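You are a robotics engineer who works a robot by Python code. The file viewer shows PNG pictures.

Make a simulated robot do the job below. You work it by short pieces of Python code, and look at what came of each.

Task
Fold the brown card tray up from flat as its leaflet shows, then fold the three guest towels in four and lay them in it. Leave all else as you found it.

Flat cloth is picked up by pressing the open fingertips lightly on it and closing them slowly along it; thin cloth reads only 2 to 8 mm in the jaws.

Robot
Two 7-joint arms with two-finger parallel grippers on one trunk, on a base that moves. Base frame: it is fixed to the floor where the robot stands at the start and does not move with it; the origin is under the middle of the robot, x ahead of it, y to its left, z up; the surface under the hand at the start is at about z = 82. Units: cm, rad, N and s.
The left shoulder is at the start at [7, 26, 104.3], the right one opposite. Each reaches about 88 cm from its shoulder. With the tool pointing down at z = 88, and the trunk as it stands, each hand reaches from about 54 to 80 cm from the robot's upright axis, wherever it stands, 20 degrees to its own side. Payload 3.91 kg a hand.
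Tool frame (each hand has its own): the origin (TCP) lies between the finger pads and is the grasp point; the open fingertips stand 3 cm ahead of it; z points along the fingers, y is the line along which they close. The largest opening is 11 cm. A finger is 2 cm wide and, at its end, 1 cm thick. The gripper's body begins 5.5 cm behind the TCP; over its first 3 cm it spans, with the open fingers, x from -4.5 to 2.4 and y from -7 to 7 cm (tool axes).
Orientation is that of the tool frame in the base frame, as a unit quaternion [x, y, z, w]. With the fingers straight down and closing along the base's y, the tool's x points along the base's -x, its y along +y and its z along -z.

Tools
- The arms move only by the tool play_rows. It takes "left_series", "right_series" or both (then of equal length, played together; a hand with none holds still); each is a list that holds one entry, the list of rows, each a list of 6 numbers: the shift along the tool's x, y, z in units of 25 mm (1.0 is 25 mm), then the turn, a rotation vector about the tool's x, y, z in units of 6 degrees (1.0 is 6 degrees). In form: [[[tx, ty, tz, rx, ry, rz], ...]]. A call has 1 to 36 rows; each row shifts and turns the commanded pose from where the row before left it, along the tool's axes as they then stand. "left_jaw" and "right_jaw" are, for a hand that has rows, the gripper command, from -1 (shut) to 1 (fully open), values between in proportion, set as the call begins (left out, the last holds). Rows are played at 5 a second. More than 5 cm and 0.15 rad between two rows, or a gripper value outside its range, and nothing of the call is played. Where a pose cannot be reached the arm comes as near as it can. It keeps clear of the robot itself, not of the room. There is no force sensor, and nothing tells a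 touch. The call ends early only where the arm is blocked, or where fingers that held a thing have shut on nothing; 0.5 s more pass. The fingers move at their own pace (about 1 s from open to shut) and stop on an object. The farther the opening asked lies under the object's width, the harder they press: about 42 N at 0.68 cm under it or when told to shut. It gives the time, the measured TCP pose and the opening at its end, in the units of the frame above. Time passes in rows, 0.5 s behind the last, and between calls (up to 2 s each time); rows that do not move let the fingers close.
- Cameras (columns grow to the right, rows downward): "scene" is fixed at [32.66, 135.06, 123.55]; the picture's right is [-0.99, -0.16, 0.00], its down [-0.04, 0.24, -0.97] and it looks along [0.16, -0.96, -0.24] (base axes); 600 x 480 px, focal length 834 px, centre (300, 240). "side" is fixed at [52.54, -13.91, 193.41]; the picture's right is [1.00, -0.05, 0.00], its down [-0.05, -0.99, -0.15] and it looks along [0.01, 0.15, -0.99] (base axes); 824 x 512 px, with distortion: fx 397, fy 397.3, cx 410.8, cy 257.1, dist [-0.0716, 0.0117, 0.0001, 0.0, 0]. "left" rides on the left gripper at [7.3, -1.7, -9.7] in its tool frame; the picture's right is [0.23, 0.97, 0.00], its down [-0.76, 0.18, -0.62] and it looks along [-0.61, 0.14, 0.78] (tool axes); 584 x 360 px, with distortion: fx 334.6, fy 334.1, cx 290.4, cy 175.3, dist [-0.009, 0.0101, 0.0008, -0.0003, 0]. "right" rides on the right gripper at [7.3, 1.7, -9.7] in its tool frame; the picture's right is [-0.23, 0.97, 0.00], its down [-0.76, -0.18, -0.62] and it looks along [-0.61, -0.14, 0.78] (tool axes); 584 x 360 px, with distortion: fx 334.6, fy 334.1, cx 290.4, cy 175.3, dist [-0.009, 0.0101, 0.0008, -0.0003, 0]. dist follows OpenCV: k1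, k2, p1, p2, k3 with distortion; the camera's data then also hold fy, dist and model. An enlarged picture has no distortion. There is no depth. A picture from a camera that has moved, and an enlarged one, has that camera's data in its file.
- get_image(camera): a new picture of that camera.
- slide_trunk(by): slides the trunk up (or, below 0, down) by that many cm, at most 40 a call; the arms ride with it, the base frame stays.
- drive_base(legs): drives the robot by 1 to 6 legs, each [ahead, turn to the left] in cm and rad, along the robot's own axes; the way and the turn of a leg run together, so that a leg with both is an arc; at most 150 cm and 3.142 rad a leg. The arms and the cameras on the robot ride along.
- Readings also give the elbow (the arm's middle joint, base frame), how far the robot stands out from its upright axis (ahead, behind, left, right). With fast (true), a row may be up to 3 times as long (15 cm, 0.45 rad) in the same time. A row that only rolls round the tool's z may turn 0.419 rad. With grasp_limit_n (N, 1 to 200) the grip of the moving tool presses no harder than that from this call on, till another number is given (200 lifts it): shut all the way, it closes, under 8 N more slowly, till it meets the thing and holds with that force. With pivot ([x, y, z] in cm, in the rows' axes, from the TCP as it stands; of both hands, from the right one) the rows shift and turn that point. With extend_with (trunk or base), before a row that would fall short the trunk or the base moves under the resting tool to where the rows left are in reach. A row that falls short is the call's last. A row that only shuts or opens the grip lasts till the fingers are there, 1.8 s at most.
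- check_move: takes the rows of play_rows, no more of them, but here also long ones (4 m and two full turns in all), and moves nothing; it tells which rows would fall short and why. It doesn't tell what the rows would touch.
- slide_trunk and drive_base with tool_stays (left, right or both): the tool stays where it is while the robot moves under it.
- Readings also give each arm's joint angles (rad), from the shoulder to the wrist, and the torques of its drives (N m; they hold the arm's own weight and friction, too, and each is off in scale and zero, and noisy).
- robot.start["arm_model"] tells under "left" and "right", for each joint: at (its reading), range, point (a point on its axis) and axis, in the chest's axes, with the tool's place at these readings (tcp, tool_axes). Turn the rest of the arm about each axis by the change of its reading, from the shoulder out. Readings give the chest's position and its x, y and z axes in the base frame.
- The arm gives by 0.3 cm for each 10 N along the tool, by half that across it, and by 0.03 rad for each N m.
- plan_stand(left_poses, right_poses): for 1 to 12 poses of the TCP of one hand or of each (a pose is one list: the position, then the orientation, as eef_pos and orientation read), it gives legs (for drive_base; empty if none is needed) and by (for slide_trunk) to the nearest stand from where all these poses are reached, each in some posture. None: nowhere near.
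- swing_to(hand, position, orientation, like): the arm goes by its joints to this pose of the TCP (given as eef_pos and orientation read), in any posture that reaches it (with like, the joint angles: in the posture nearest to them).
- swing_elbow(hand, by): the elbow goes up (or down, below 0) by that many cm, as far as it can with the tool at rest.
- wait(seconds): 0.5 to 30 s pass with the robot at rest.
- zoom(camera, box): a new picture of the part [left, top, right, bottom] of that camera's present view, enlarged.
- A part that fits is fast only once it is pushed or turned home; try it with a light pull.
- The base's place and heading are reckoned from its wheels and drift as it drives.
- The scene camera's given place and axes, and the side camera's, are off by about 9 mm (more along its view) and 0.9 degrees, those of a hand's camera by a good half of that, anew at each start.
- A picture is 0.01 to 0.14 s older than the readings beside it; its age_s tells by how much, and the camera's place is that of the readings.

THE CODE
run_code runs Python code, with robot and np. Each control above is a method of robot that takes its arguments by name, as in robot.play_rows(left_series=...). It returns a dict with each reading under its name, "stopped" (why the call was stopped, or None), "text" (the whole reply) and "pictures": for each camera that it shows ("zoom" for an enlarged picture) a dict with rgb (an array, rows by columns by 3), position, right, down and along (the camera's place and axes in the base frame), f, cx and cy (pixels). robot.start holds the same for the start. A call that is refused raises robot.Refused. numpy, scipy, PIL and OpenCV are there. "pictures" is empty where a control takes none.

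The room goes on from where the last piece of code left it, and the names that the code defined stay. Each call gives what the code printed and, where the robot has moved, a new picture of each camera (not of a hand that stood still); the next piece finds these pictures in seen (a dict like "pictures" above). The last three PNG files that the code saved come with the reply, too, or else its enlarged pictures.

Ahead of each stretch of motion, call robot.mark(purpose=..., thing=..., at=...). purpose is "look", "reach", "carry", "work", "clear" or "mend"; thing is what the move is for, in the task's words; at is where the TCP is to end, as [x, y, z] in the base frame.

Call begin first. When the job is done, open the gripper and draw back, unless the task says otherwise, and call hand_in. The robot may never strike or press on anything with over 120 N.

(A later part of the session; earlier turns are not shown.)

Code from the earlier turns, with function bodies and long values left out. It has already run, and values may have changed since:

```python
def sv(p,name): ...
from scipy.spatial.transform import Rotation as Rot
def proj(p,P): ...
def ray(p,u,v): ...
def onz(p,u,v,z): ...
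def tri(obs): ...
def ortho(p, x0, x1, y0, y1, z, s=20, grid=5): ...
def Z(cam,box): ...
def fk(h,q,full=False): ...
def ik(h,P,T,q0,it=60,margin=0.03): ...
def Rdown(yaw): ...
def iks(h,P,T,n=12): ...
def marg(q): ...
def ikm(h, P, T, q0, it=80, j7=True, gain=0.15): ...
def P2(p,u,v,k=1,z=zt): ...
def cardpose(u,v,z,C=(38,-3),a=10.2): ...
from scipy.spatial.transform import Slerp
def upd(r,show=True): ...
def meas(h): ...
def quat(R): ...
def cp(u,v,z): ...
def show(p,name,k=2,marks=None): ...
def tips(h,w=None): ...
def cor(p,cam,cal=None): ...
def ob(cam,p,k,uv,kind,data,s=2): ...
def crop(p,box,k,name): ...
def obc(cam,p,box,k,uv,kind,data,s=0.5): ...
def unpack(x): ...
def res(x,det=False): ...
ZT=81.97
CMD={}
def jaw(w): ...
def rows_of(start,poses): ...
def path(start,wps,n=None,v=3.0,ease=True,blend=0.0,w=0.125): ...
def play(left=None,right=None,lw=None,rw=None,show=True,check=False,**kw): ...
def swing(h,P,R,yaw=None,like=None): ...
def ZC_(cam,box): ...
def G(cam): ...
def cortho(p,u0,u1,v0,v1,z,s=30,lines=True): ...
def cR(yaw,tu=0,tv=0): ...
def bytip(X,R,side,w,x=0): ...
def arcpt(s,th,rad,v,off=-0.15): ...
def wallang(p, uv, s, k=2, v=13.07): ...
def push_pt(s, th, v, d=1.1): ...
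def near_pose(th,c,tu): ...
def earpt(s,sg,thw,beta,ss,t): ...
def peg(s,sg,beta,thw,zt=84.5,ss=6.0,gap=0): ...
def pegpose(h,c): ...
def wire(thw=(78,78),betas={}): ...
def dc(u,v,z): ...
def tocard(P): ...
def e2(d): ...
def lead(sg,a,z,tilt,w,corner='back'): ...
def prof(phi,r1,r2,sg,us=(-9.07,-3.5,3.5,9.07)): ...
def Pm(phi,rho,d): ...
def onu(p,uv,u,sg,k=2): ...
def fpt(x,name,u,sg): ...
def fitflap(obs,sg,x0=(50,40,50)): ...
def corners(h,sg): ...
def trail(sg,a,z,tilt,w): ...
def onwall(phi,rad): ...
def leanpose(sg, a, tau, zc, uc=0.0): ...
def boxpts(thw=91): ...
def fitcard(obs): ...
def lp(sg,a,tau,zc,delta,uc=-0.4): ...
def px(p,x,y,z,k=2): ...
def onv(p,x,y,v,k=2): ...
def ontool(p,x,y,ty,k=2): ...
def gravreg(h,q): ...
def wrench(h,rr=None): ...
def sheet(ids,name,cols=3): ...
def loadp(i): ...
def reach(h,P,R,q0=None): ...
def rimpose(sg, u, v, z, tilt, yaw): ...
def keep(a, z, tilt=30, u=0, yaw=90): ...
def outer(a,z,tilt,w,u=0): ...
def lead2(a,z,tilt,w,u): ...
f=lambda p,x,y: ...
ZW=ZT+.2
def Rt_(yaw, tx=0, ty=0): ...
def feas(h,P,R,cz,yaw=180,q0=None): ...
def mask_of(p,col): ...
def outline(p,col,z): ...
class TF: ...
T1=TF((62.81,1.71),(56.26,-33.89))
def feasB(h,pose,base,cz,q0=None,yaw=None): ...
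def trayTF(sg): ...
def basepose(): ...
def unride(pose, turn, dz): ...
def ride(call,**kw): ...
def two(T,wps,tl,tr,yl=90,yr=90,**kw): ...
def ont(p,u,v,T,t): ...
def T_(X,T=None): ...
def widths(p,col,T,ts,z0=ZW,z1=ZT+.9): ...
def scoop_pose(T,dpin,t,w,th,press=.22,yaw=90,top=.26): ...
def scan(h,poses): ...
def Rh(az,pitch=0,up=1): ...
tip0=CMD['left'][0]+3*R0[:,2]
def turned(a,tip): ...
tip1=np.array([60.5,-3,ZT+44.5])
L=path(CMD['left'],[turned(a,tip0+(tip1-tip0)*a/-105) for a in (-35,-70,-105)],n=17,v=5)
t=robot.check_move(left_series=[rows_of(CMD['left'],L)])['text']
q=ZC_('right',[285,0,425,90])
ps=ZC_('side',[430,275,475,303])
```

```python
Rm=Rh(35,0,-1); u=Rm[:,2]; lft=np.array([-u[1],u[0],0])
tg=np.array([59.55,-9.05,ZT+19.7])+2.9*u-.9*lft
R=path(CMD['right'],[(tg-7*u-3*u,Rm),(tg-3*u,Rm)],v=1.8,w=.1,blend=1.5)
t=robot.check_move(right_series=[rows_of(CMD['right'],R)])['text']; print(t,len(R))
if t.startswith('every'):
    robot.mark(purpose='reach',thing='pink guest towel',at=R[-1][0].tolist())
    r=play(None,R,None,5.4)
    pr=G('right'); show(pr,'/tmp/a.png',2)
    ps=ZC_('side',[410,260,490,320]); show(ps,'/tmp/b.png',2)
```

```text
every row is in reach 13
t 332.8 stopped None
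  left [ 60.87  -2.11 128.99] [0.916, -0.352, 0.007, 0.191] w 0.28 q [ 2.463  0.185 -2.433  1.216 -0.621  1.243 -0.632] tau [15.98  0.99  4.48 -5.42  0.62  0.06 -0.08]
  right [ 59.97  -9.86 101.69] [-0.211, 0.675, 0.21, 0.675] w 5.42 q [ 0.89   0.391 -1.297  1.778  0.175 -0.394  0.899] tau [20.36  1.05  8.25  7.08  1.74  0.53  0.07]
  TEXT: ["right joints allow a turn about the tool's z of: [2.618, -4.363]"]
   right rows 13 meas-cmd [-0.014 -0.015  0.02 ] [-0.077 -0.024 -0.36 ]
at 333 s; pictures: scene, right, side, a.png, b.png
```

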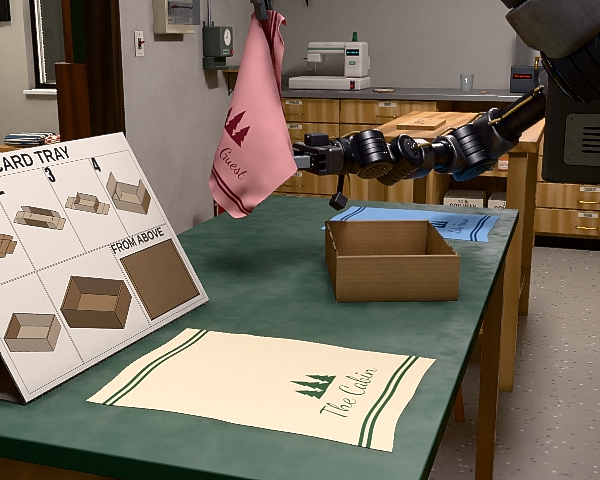

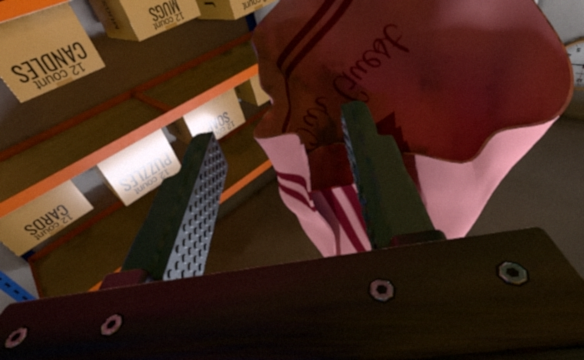

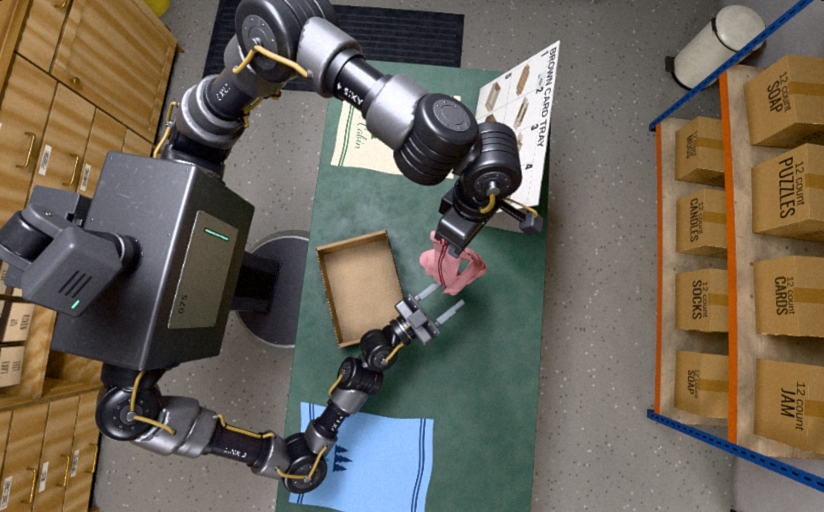

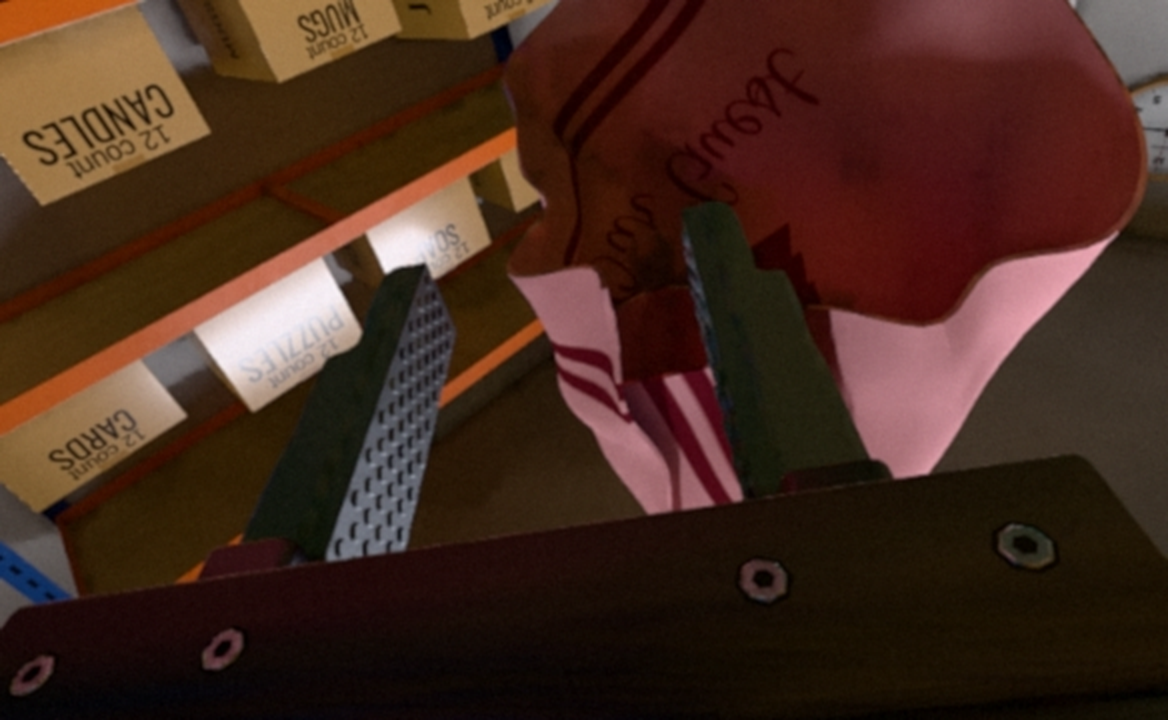

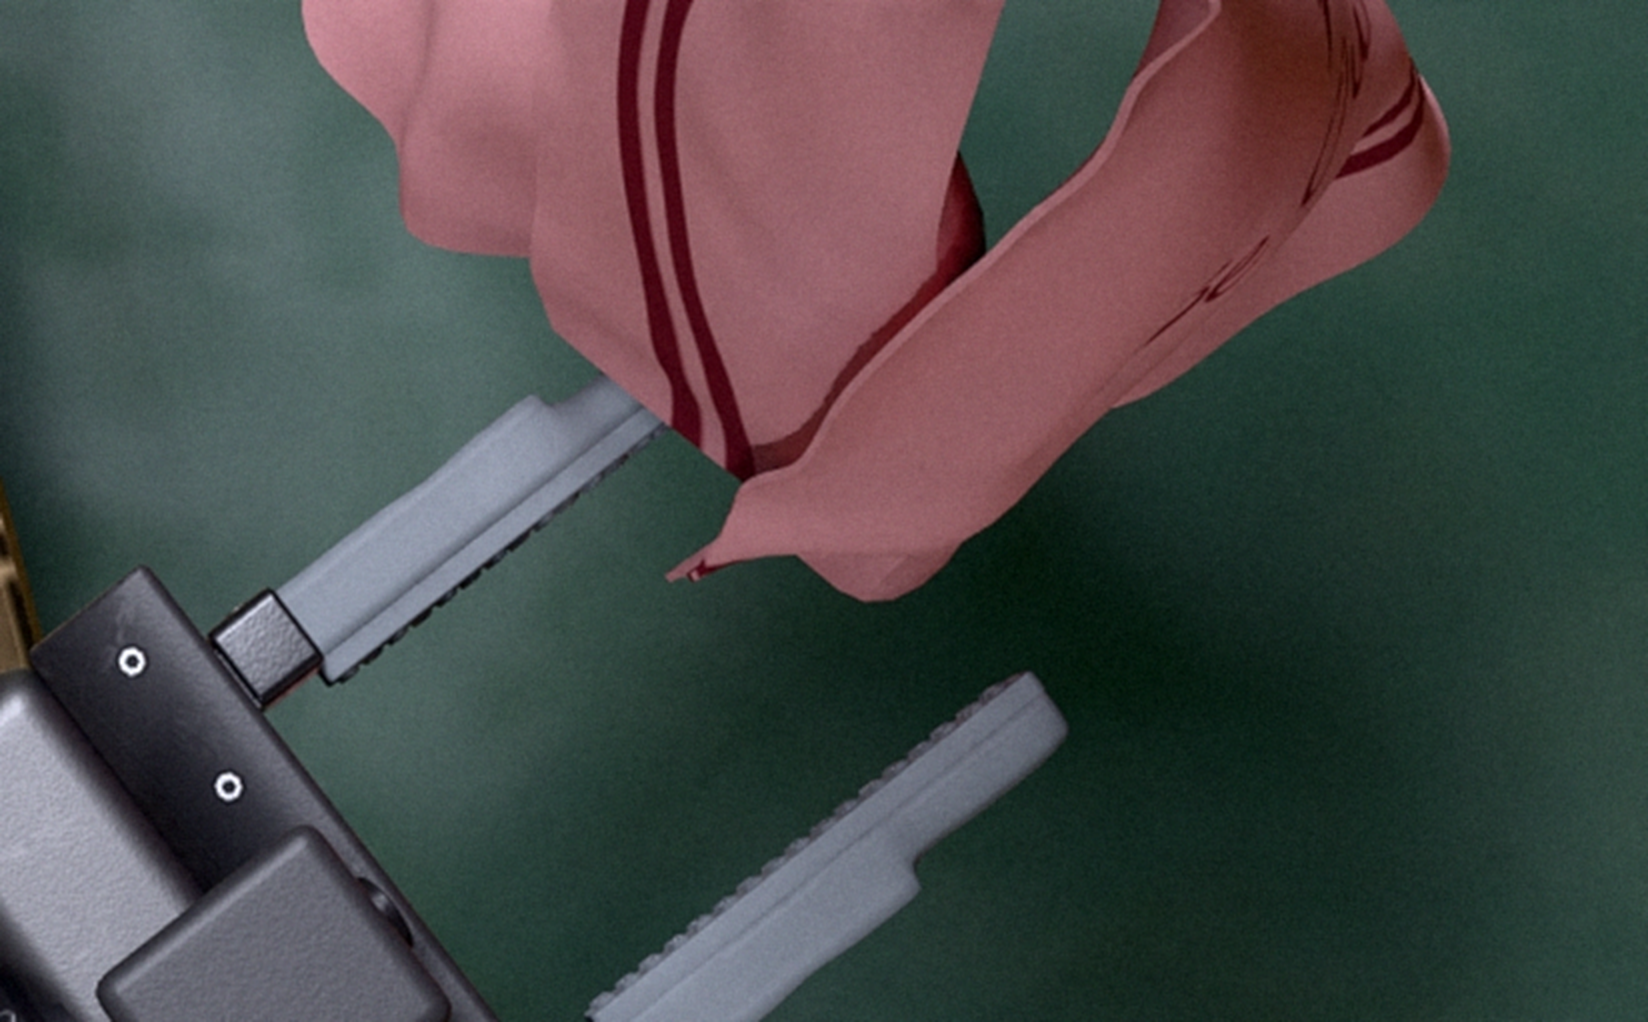

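```python
r=play(None,[CMD['right']]*2,None,0,show=False); print('w',r['right_width'])
if 0.02<r['right_width']<0.4:
    Rf=T1.tip(-1,-14.8,28.5,90,4); Lf=T1.tip(-1,11.5,28,90,4)
    sl=Slerp([0,1],Rot.from_matrix(np.array([CMD['right'][1],Rf[1]])))
    Rm=sl(.45).as_matrix(); mid=(np.array([59,-22,ZT+25.5])-3*Rm[:,2],Rm)
    R=path(CMD['right'],[mid,Rf],v=2,w=.1,blend=3)
    sl=Slerp([0,1],Rot.from_matrix(np.array([CMD['left'][1],Lf[1]])))
    Rm=sl(.5).as_matrix(); mid=(np.array([60.5,-3.5,ZT+39.5])-3*Rm[:,2],Rm)
    L=path(CMD['left'],[mid,Lf],n=len(R),v=2,w=.1,blend=3)
    print([round(np.linalg.norm(a[0]+3*a[1][:,2]-b[0]-3*b[1][:,2]),1) for a,b in zip(L,R)])
    t=robot.check_move(left_series=[rows_of(CMD['left'],L)],right_series=[rows_of(CMD['right'],R)])['text']; print(t,len(R))
    if t.startswith('every'):
        robot.mark(purpose='mend',thing='pink guest towel',at=R[-1][0].tolist())
        r=play(L,R)
        p=ZC_('scene',[220,70,380,270]); show(p,'/tmp/a.png',2)
        ps=ZC_('side',[390,240,490,400]); show(ps,'/tmp/b.png',2)
```

```text
right rows 2 meas-cmd [-0.064 -0.065 -0.03 ] [-0.077 -0.024 -0.36 ]
w 0.19
[np.float64(25.3), np.float64(25.0), np.float64(24.5), np.float64(24.0), np.float64(23.4), np.float64(22.9), np.float64(22.7), np.float64(22.6), np.float64(22.7), np.float64(22.9), np.float64(23.0), np.float64(23.1), np.float64(23.1), np.float64(23.1), np.float64(23.3), np.float64(23.5), np.float64(23.9), np.float64(24.4), np.float64(25.0), np.float64(25.5), np.float64(25.9), np.float64(26.2), np.float64(26.3)]
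every row is in reach 23
t 339.2 stopped None
  left [ 60.44  -4.75 112.72] [-0.642, 0.766, -0.025, 0.021] w 0.28 q [ 2.251  0.038 -2.29   1.384 -1.002  0.724 -1.742] tau [17.54  2.54  4.47 -4.8   0.12 -0.05 -0.08]
  right [ 55.54 -30.56 113.41] [-0.636, 0.771, -0.026, 0.024] w 0.19 q [ 2.18   0.188 -2.152  1.326 -1.241  0.625  1.037] tau [23.35  2.58  5.75 -1.42  0.08 -0.2   0.  ]
  TEXT: ["left joints allow a turn about the tool's z of: [1.396, -4.887]", "right joints allow a turn about the tool's z of: [1.92, -4.189]"]
   left rows 23 meas-cmd [ 0.013 -0.189 -0.243] [0.05  0.253 0.359]
   right rows 23 meas-cmd [-0.128 -0.133 -0.053] [ 0.212 -0.09  -0.528]
at 340 s; pictures: scene, right, left, side, a.png, b.png
```

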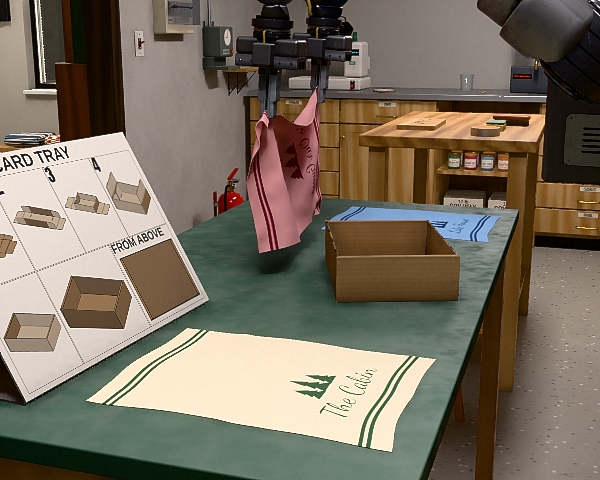

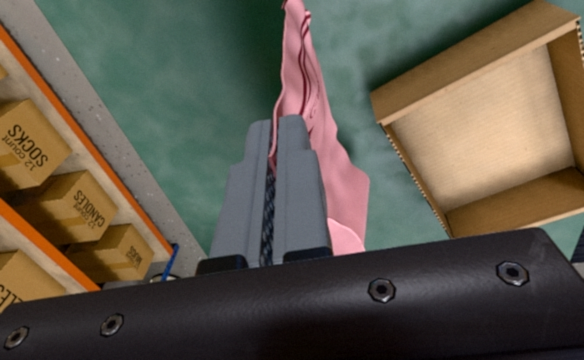

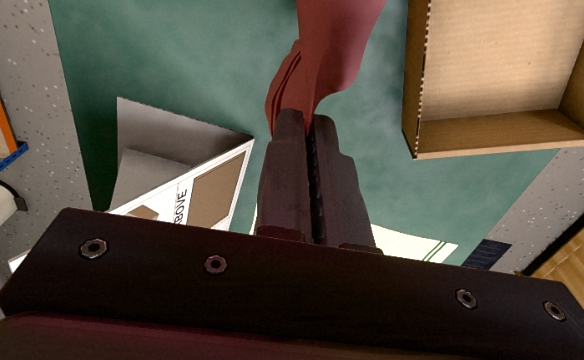

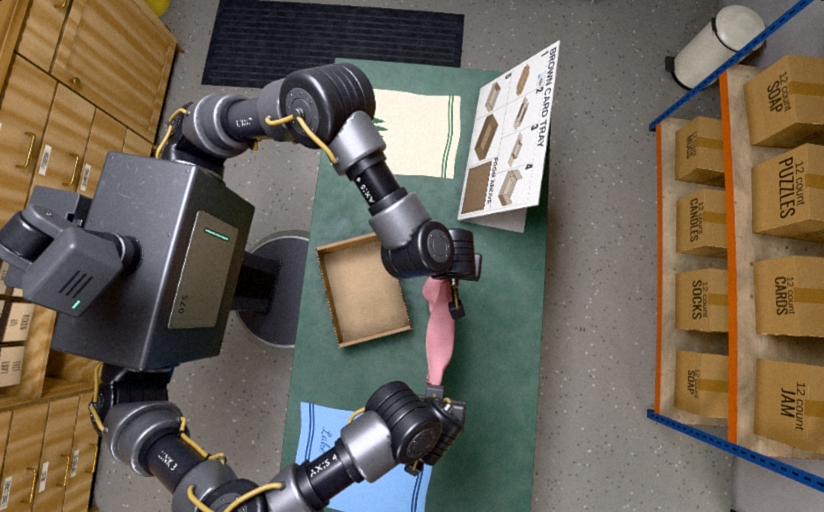

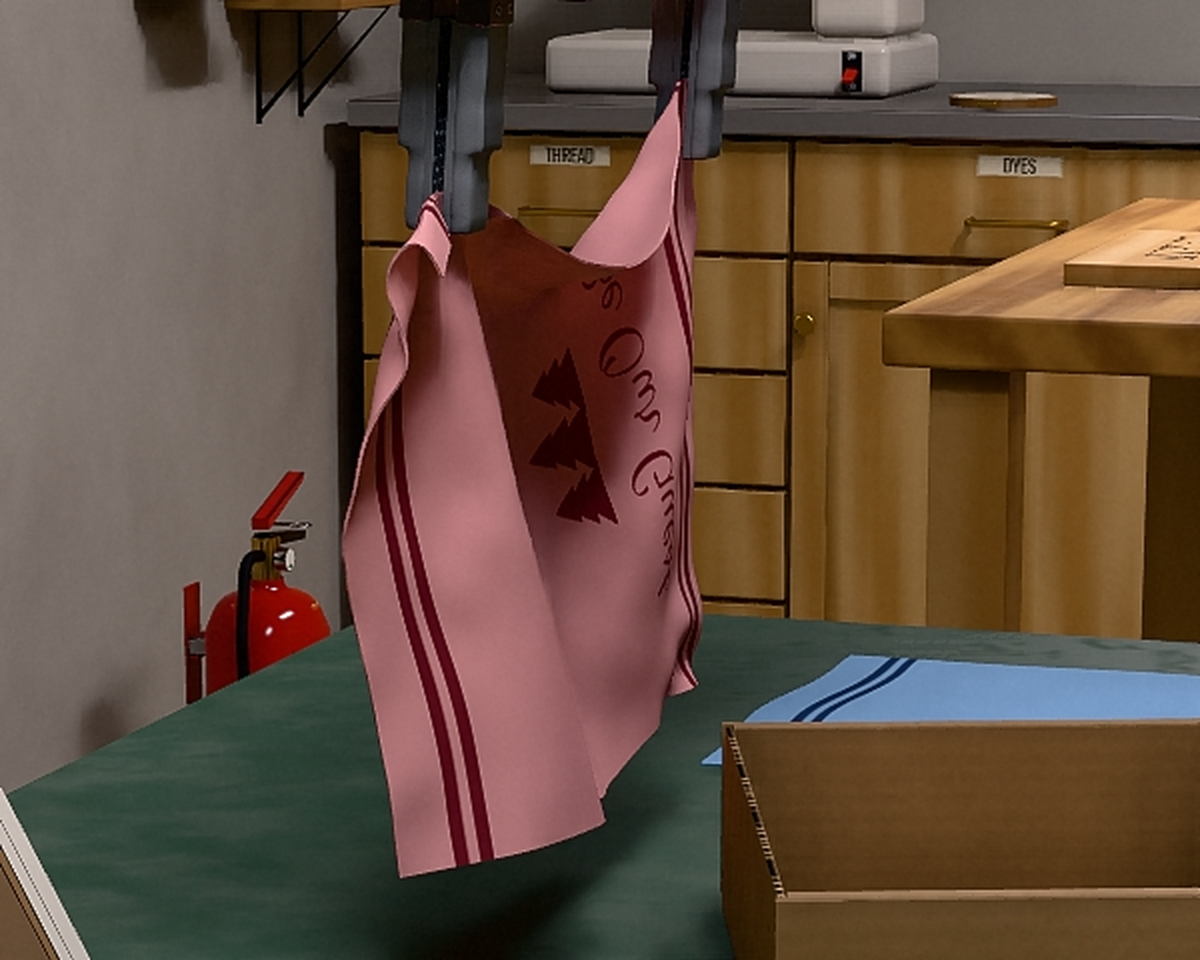

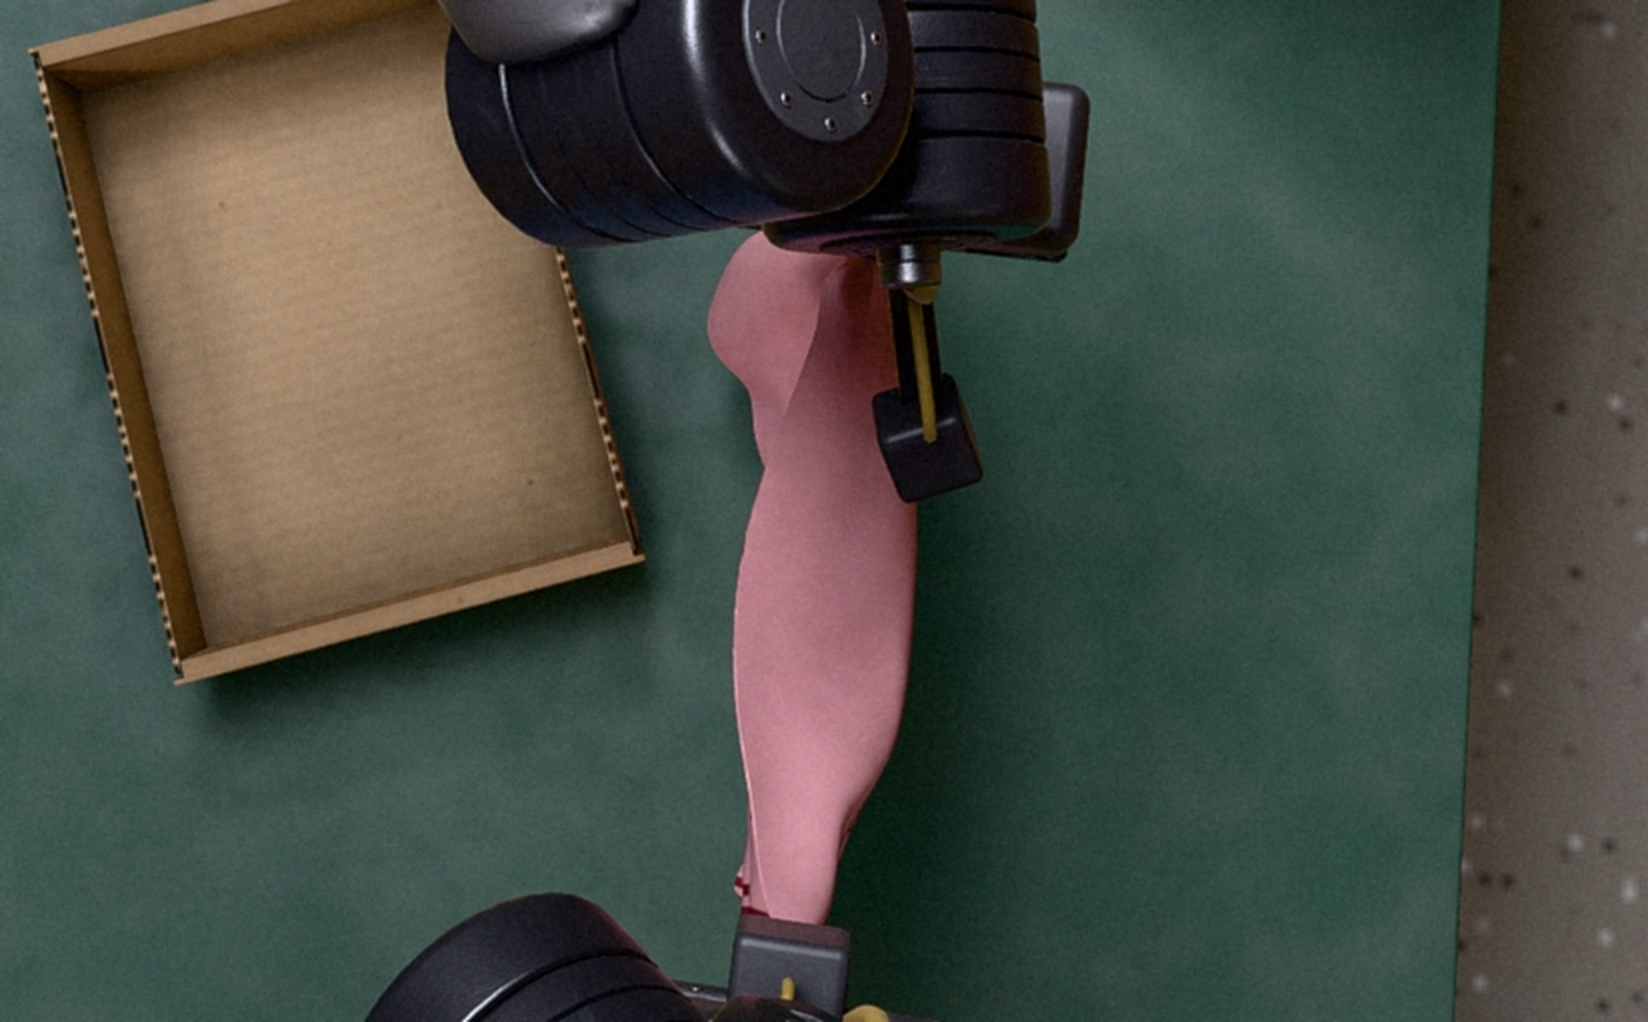

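```python
L=path(CMD['left'],[T1.tip(-1,13.0,26.3,90,4)],n=5); R=path(CMD['right'],[T1.tip(-1,-15.8,27.2,90,4)],n=5)
robot.mark(purpose='work',thing='pink guest towel',at=R[-1][0].tolist())
r=play(L,R)
p=ZC_('scene',[220,70,380,270]); show(p,'/tmp/a.png',2)
ps=ZC_('side',[390,240,490,400]); show(ps,'/tmp/b.png',2)
```

```text
t 341.8 stopped None
  left [ 60.68  -3.25 111.09] [-0.642, 0.766, -0.026, 0.021] w 0.28 q [ 2.208  0.093 -2.241  1.419 -1.054  0.651 -1.77 ] tau [17.04  2.44  5.3  -3.73  0.04 -0.17 -0.08]
  right [ 55.32 -31.47 112.16] [-0.636, 0.771, -0.026, 0.024] w 0.19 q [ 2.162  0.216 -2.152  1.353 -1.227  0.595  1.04 ] tau [24.05  1.85  5.7  -1.51  0.   -0.09  0.  ]
  TEXT: ["left joints allow a turn about the tool's z of: [1.396, -4.887]", "right joints allow a turn about the tool's z of: [1.92, -4.189]"]
   left rows 5 meas-cmd [-0.018 -0.164 -0.173] [-0.038  0.18   0.357]
   right rows 5 meas-cmd [-0.167 -0.06  -0.003] [ 0.212 -0.09  -0.528]
at 343 s; pictures: scene, right, left, side, a.png, b.png
```

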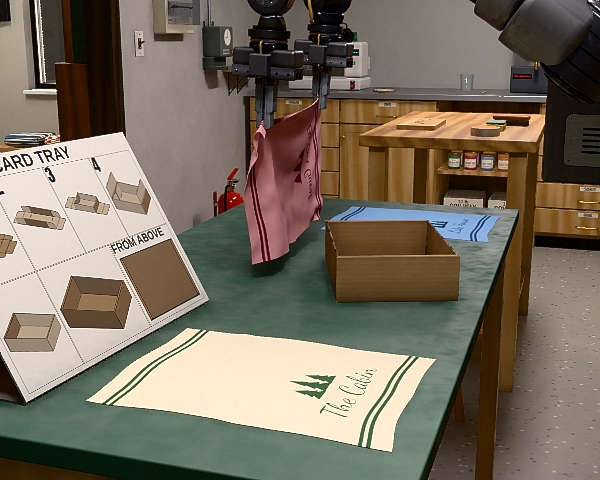

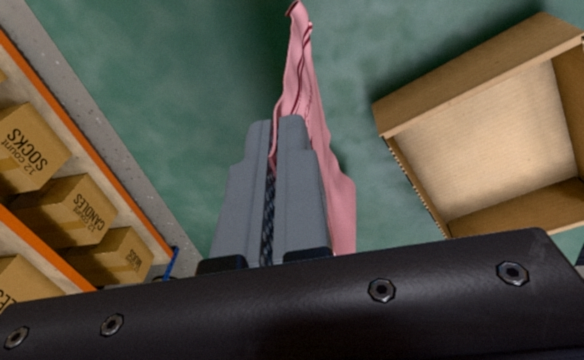

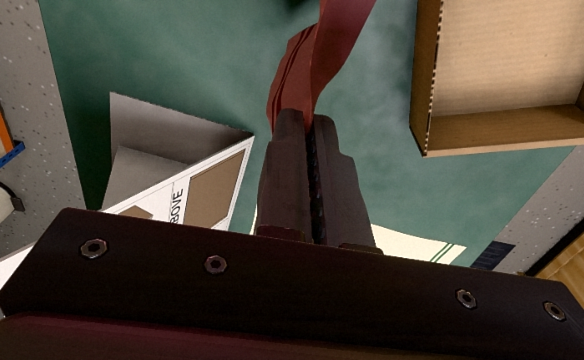

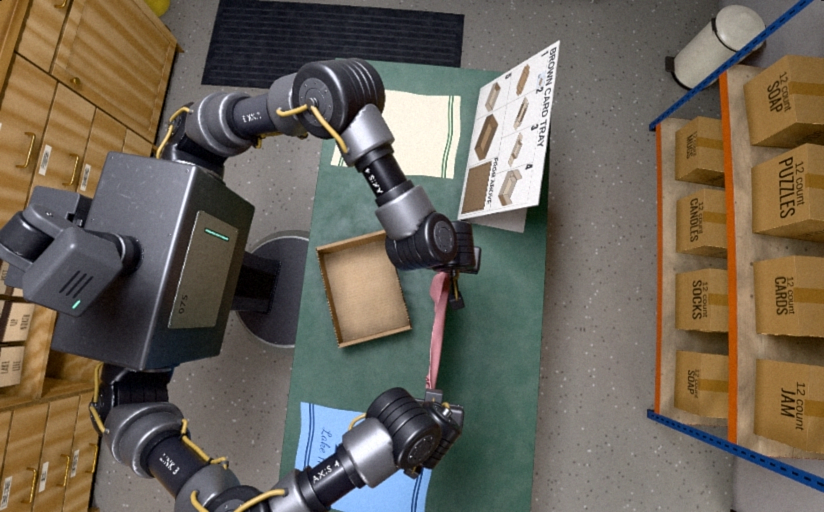

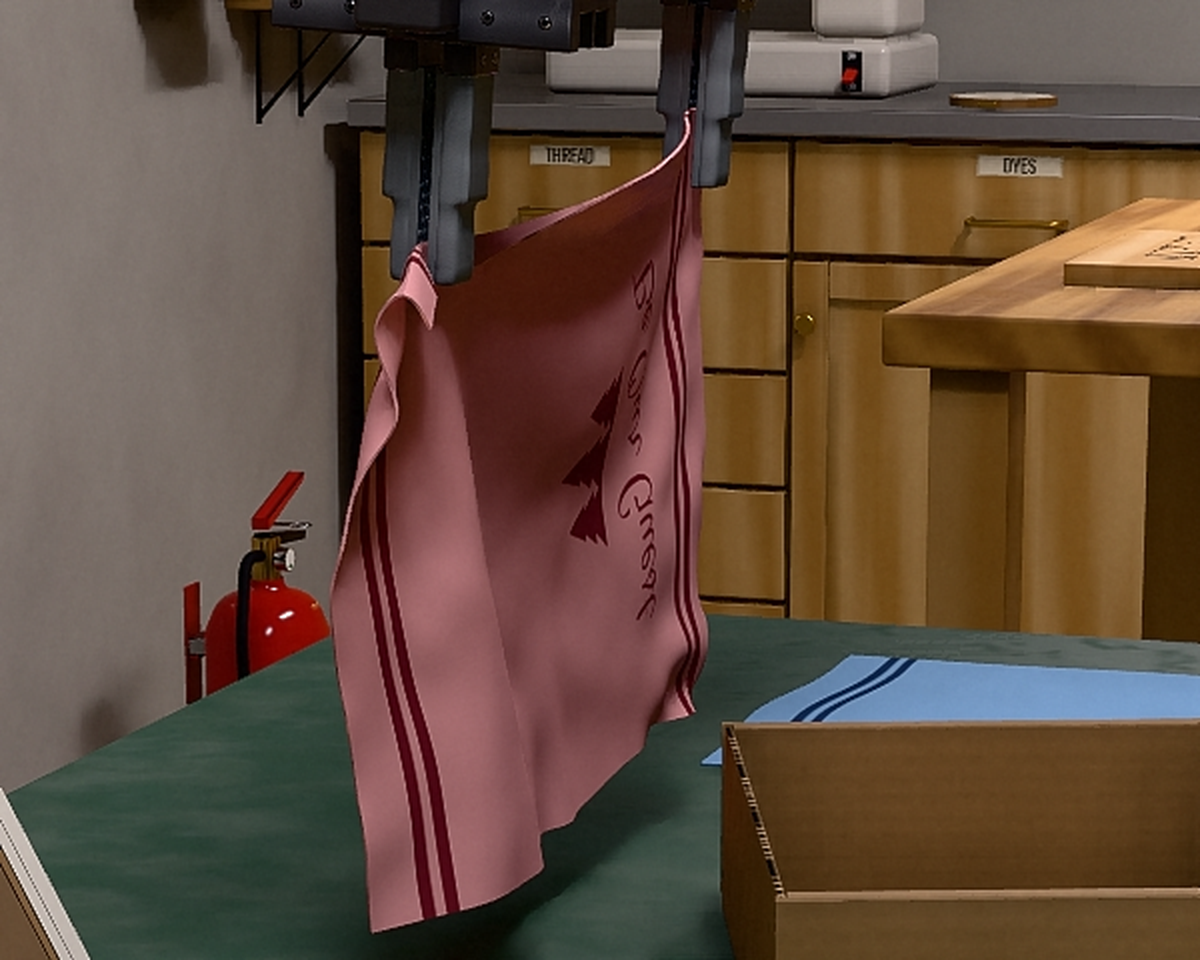

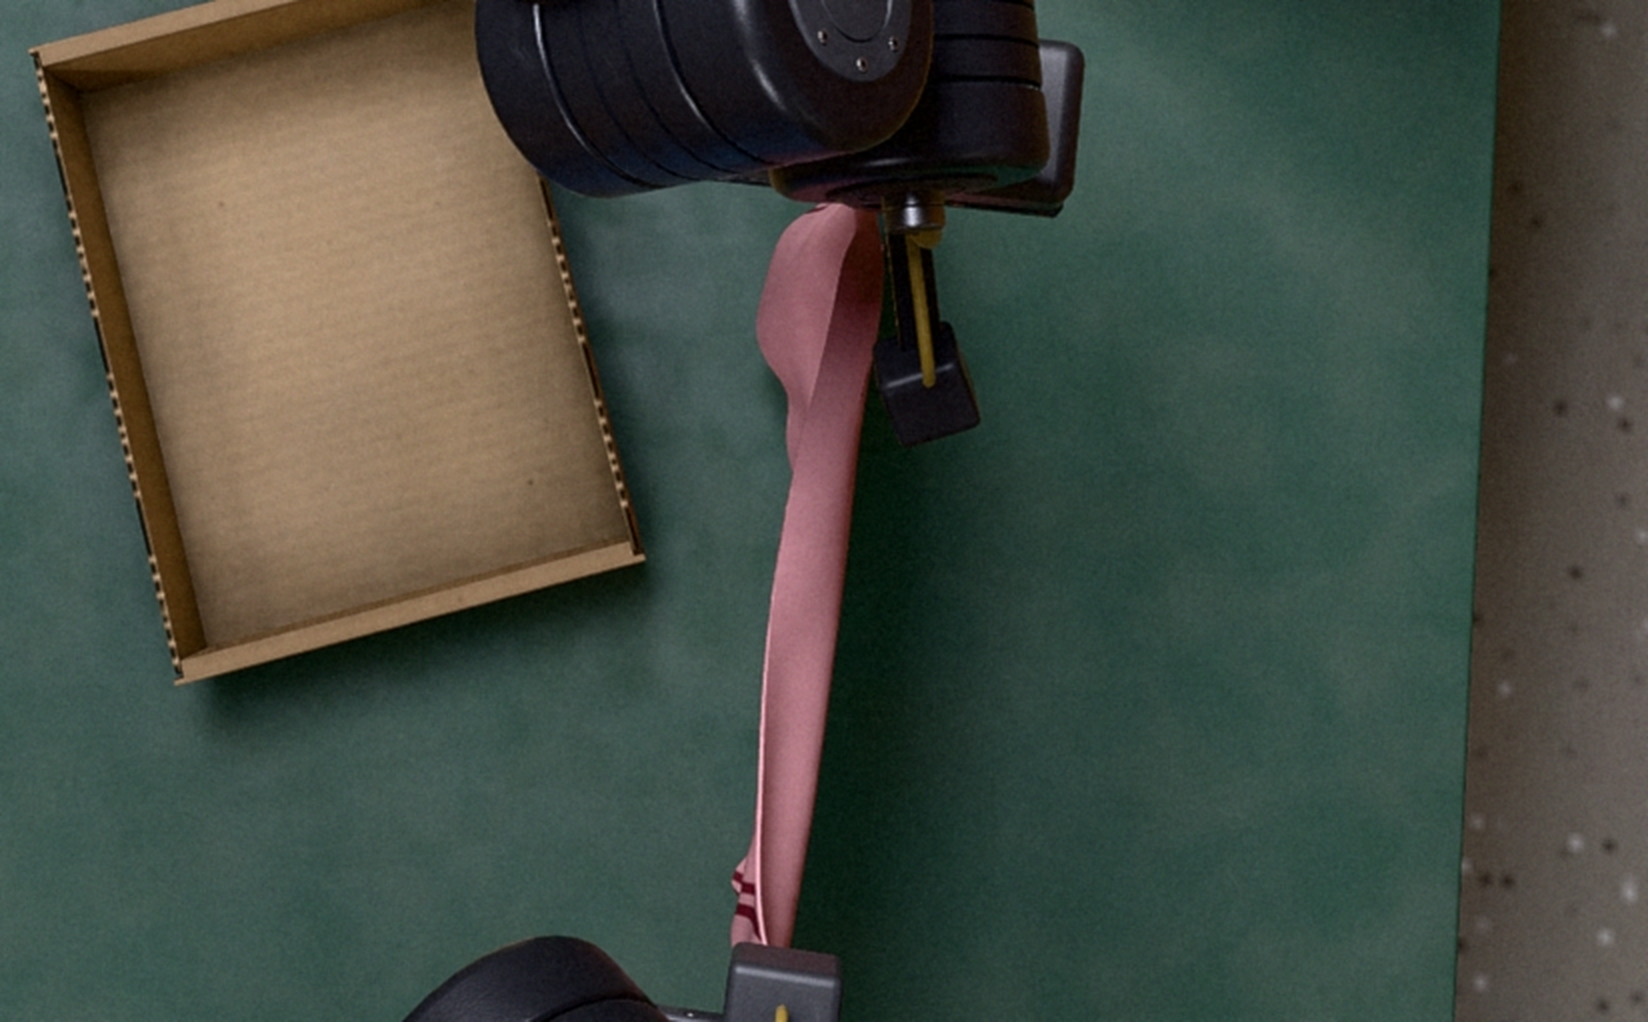

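```python
print(ont(p,371/2,932/2,T1,17),ont(p,541/2,868/2,T1,10),ont(p,693/2,712/2,T1,-16))
def two2(T,wl,wr,tl,tr,yl=90,yr=90,**kw):
    L=path(CMD['left'],[T.tip(d,tl,h,yl,a) for d,h,a in wl],**kw)
    kw2=dict(kw); kw2['n']=len(L)
    R=path(CMD['right'],[T.tip(d,tr,h,yr,a) for d,h,a in wr],**kw2)
    return L,R
w=[(-3.2,24.0,5),(-3.0,22.6,6),(2.0,20.4,14),(6.5,15.8,22),(11.0,10.3,28)]
L,R=two2(T1,w,[(d,h+.8,a) for d,h,a in w],13.1,-15.9,v=1.9,blend=1.0)
robot.mark(purpose='work',thing='pink guest towel',at=L[-1][0].tolist())
r=play(L,R)
p=ZC_('scene',[180,170,380,330]); show(p,'/tmp/a.png',2)
ps=ZC_('side',[390,240,530,410]); show(ps,'/tmp/b.png',2)
pl=G('left'); show(pl,'/tmp/c.png',2)
```

```text
[-0.14 17.    3.33] [-4.01 10.    4.32] [ -1.29 -16.     4.68]
t 346.4 stopped None
  left [71.29 -5.14 94.62] [-0.622, 0.745, -0.185, 0.154] w 0.28 q [ 1.794  0.113 -2.187  1.272 -0.913 -0.087 -1.866] tau [20.22  1.59  6.31 -2.65  0.28 -0.53 -0.08]
  right [ 65.91 -33.48  95.68] [-0.619, 0.748, -0.184, 0.155] w 0.19 q [ 1.792  0.239 -2.15   1.265 -0.862 -0.052  1.031] tau [27.52  1.78  6.21 -0.32  0.39 -0.64  0.05]
  TEXT: ["left joints allow a turn about the tool's z of: [1.222, -5.411]", "right joints allow a turn about the tool's z of: [2.618, -4.189]"]
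   left rows 17 meas-cmd [-0.049 -0.198 -0.299] [-0.013  0.146  0.132]
   right rows 17 meas-cmd [-0.181 -0.017 -0.039] [ 0.261  0.121 -0.298]
at 347 s; pictures: scene, right, left, side, a.png, b.png, c.png
```

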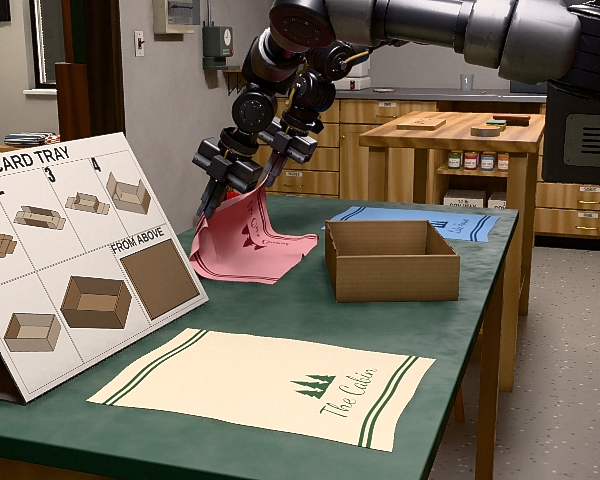

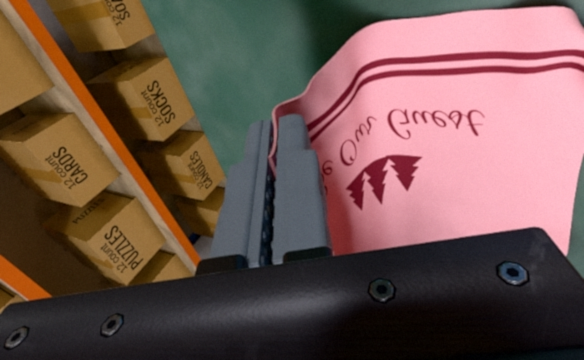

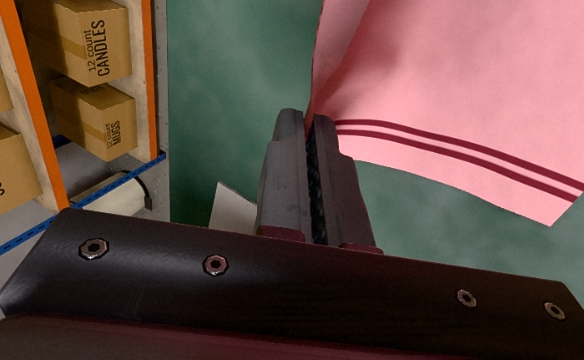

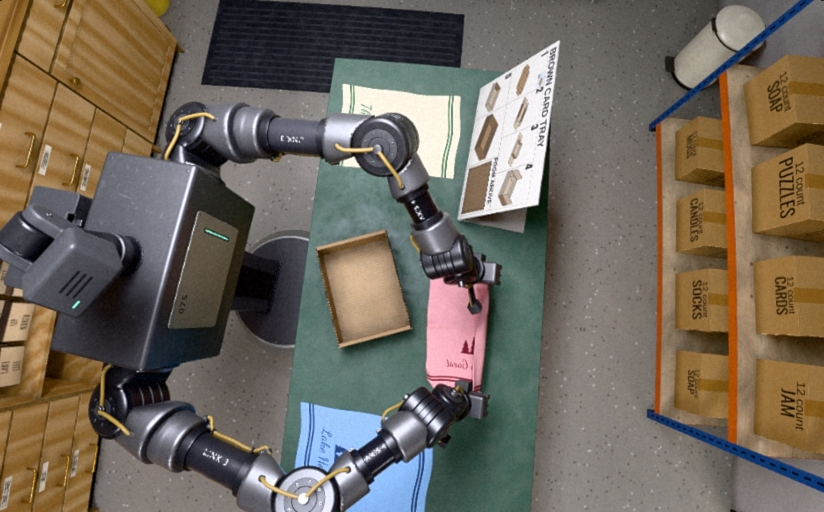

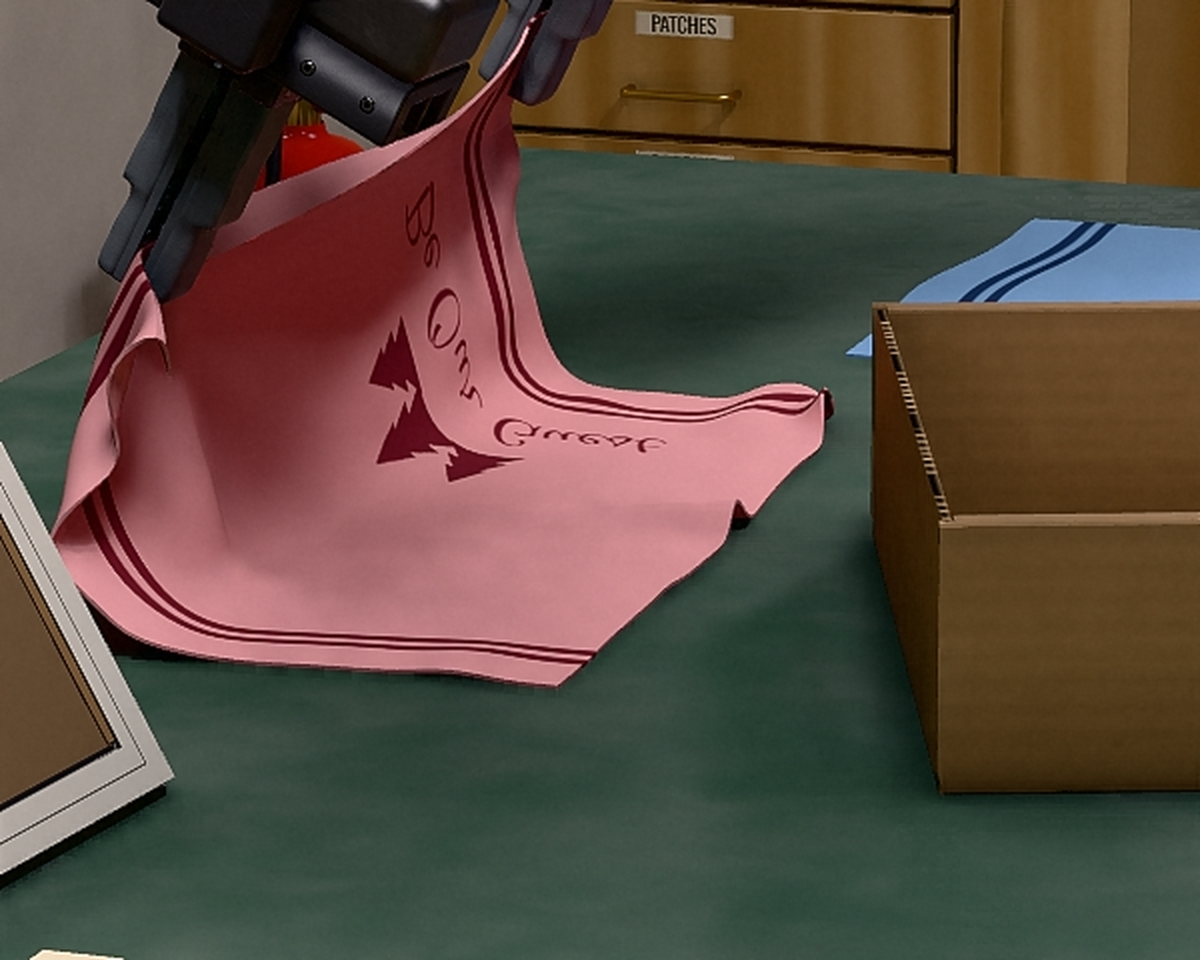

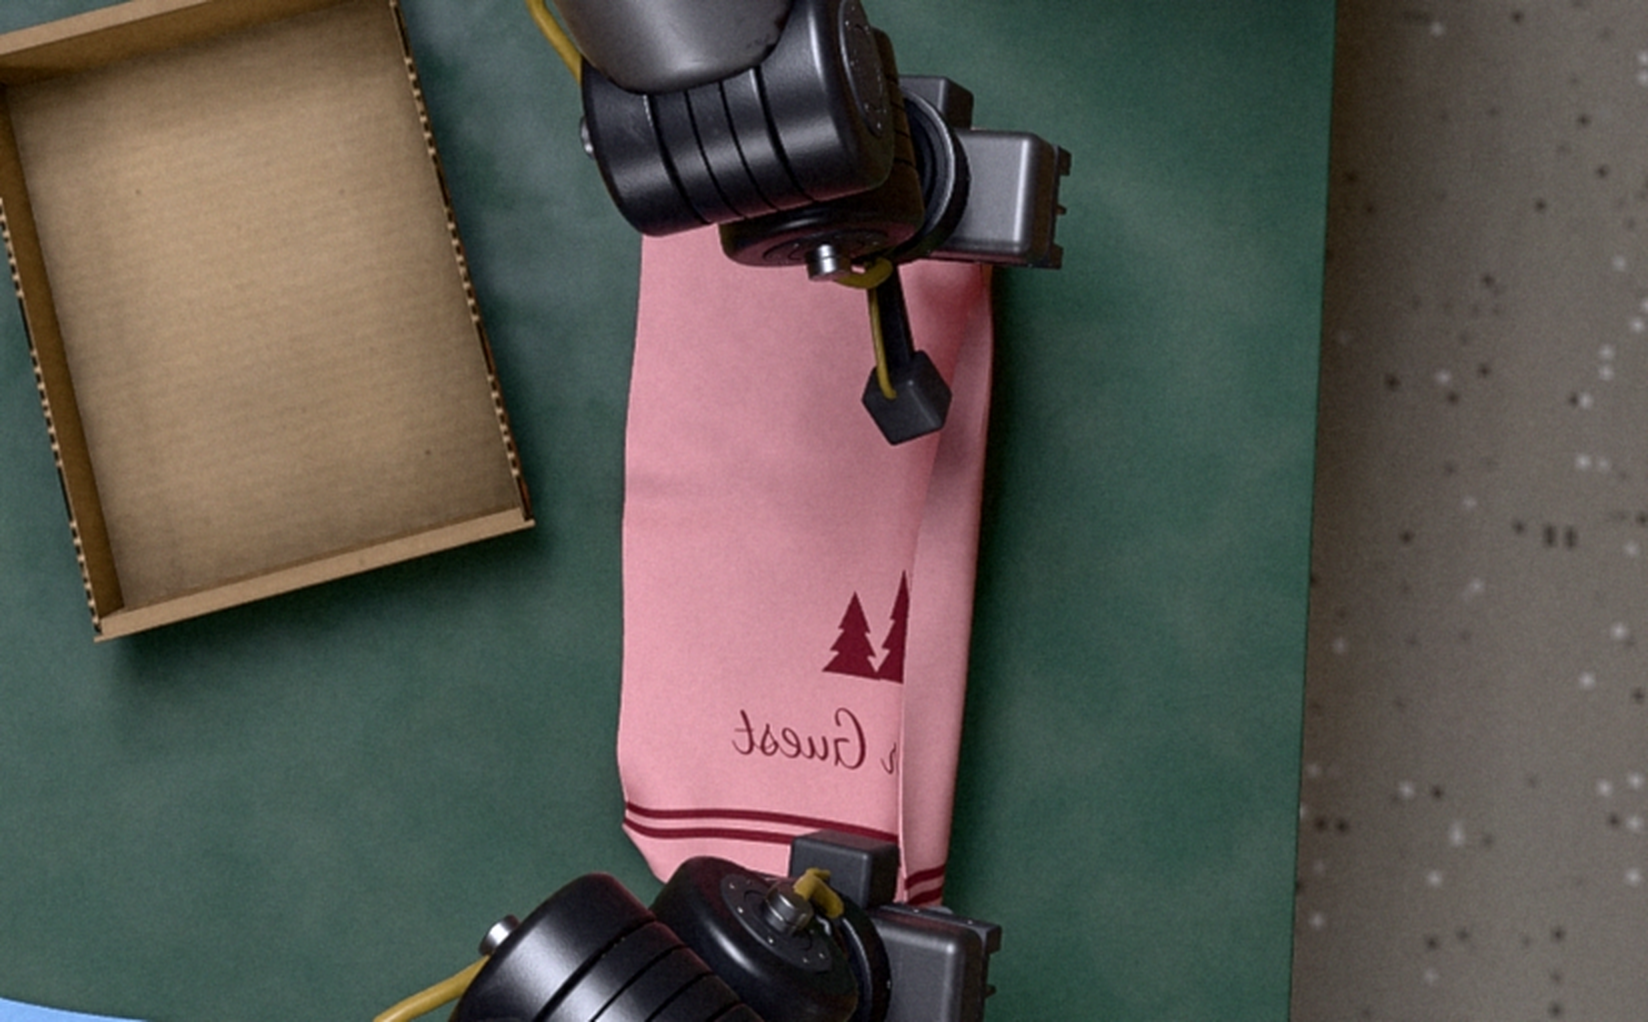

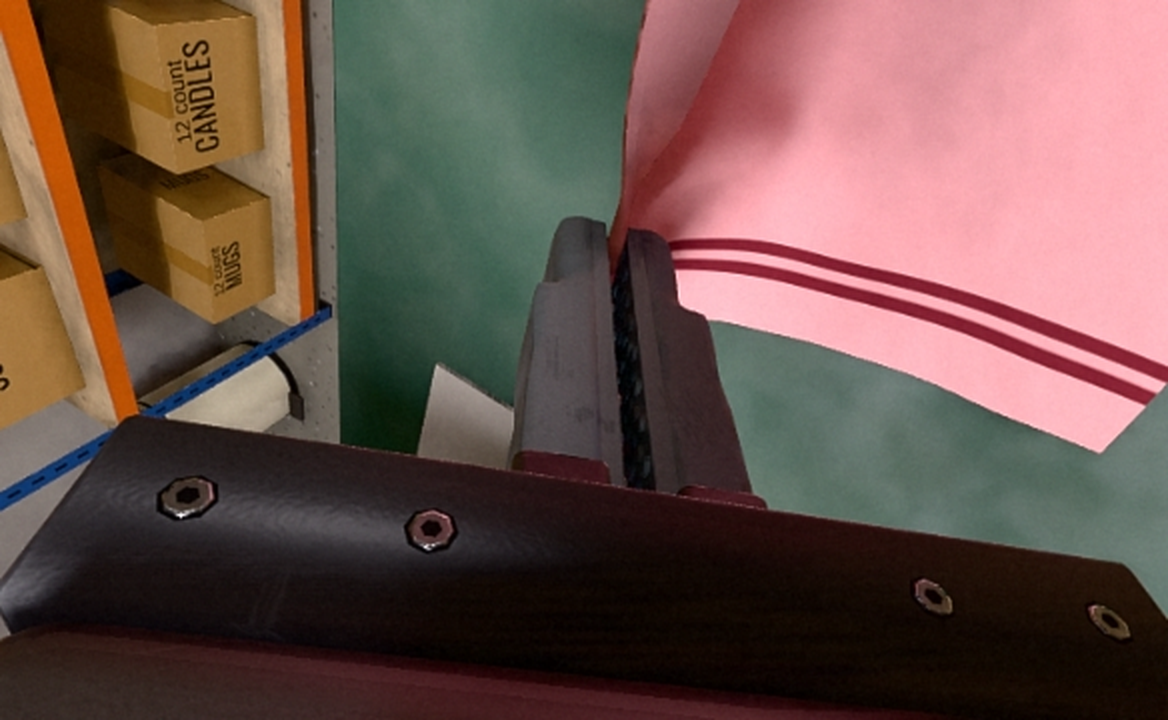

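```python
E=[px(ps,x,y,ZW) for x,y in [(642,240),(628,450),(622,560),(620,650),(617,740),(625,828)]]
for X in E: print(T1.inv(X).round(2))
cl=px(pl,1100,452,ZW); print('left corner',T1.inv(cl),[T1.inv(px(pl,x,y,ZW)).round(2) for x,y in [(900,372),(790,335)]])
pr=G('right'); print('right end',[T1.inv(onz(pr,u,v,ZW)).round(2) for u,v in [(560,7),(500,9),(440,14),(390,21)]])
print('stripe',[T1.inv(px(ps,x,y,ZW)).round(2) for x,y in [(640,825),(700,830),(780,838)]])
q=ZC_('right',[440,0,584,90]); show(q,'/tmp/a.png',2)
pa=ZC_('scene',[295,222,335,254]); show(pa,'/tmp/b.png',2)
```

```text
[-3.58 11.4 ]
[-3.12  1.58]
[-2.82 -3.46]
[-2.45 -7.51]
[ -2.13 -11.53]
[ -1.32 -15.35]
left corner [-3.88  17.267] [array([ 2.54, 17.73]), array([ 6.43, 18.28])]
right end [array([  0.66, -17.05]), array([  3.13, -17.24]), array([  5.98, -17.29]), array([  8.73, -17.18])]
stripe [array([ -0.66, -15.14]), array([  2.08, -15.03]), array([  5.73, -14.94])]
at 347 s; pictures: a.png, b.png
```

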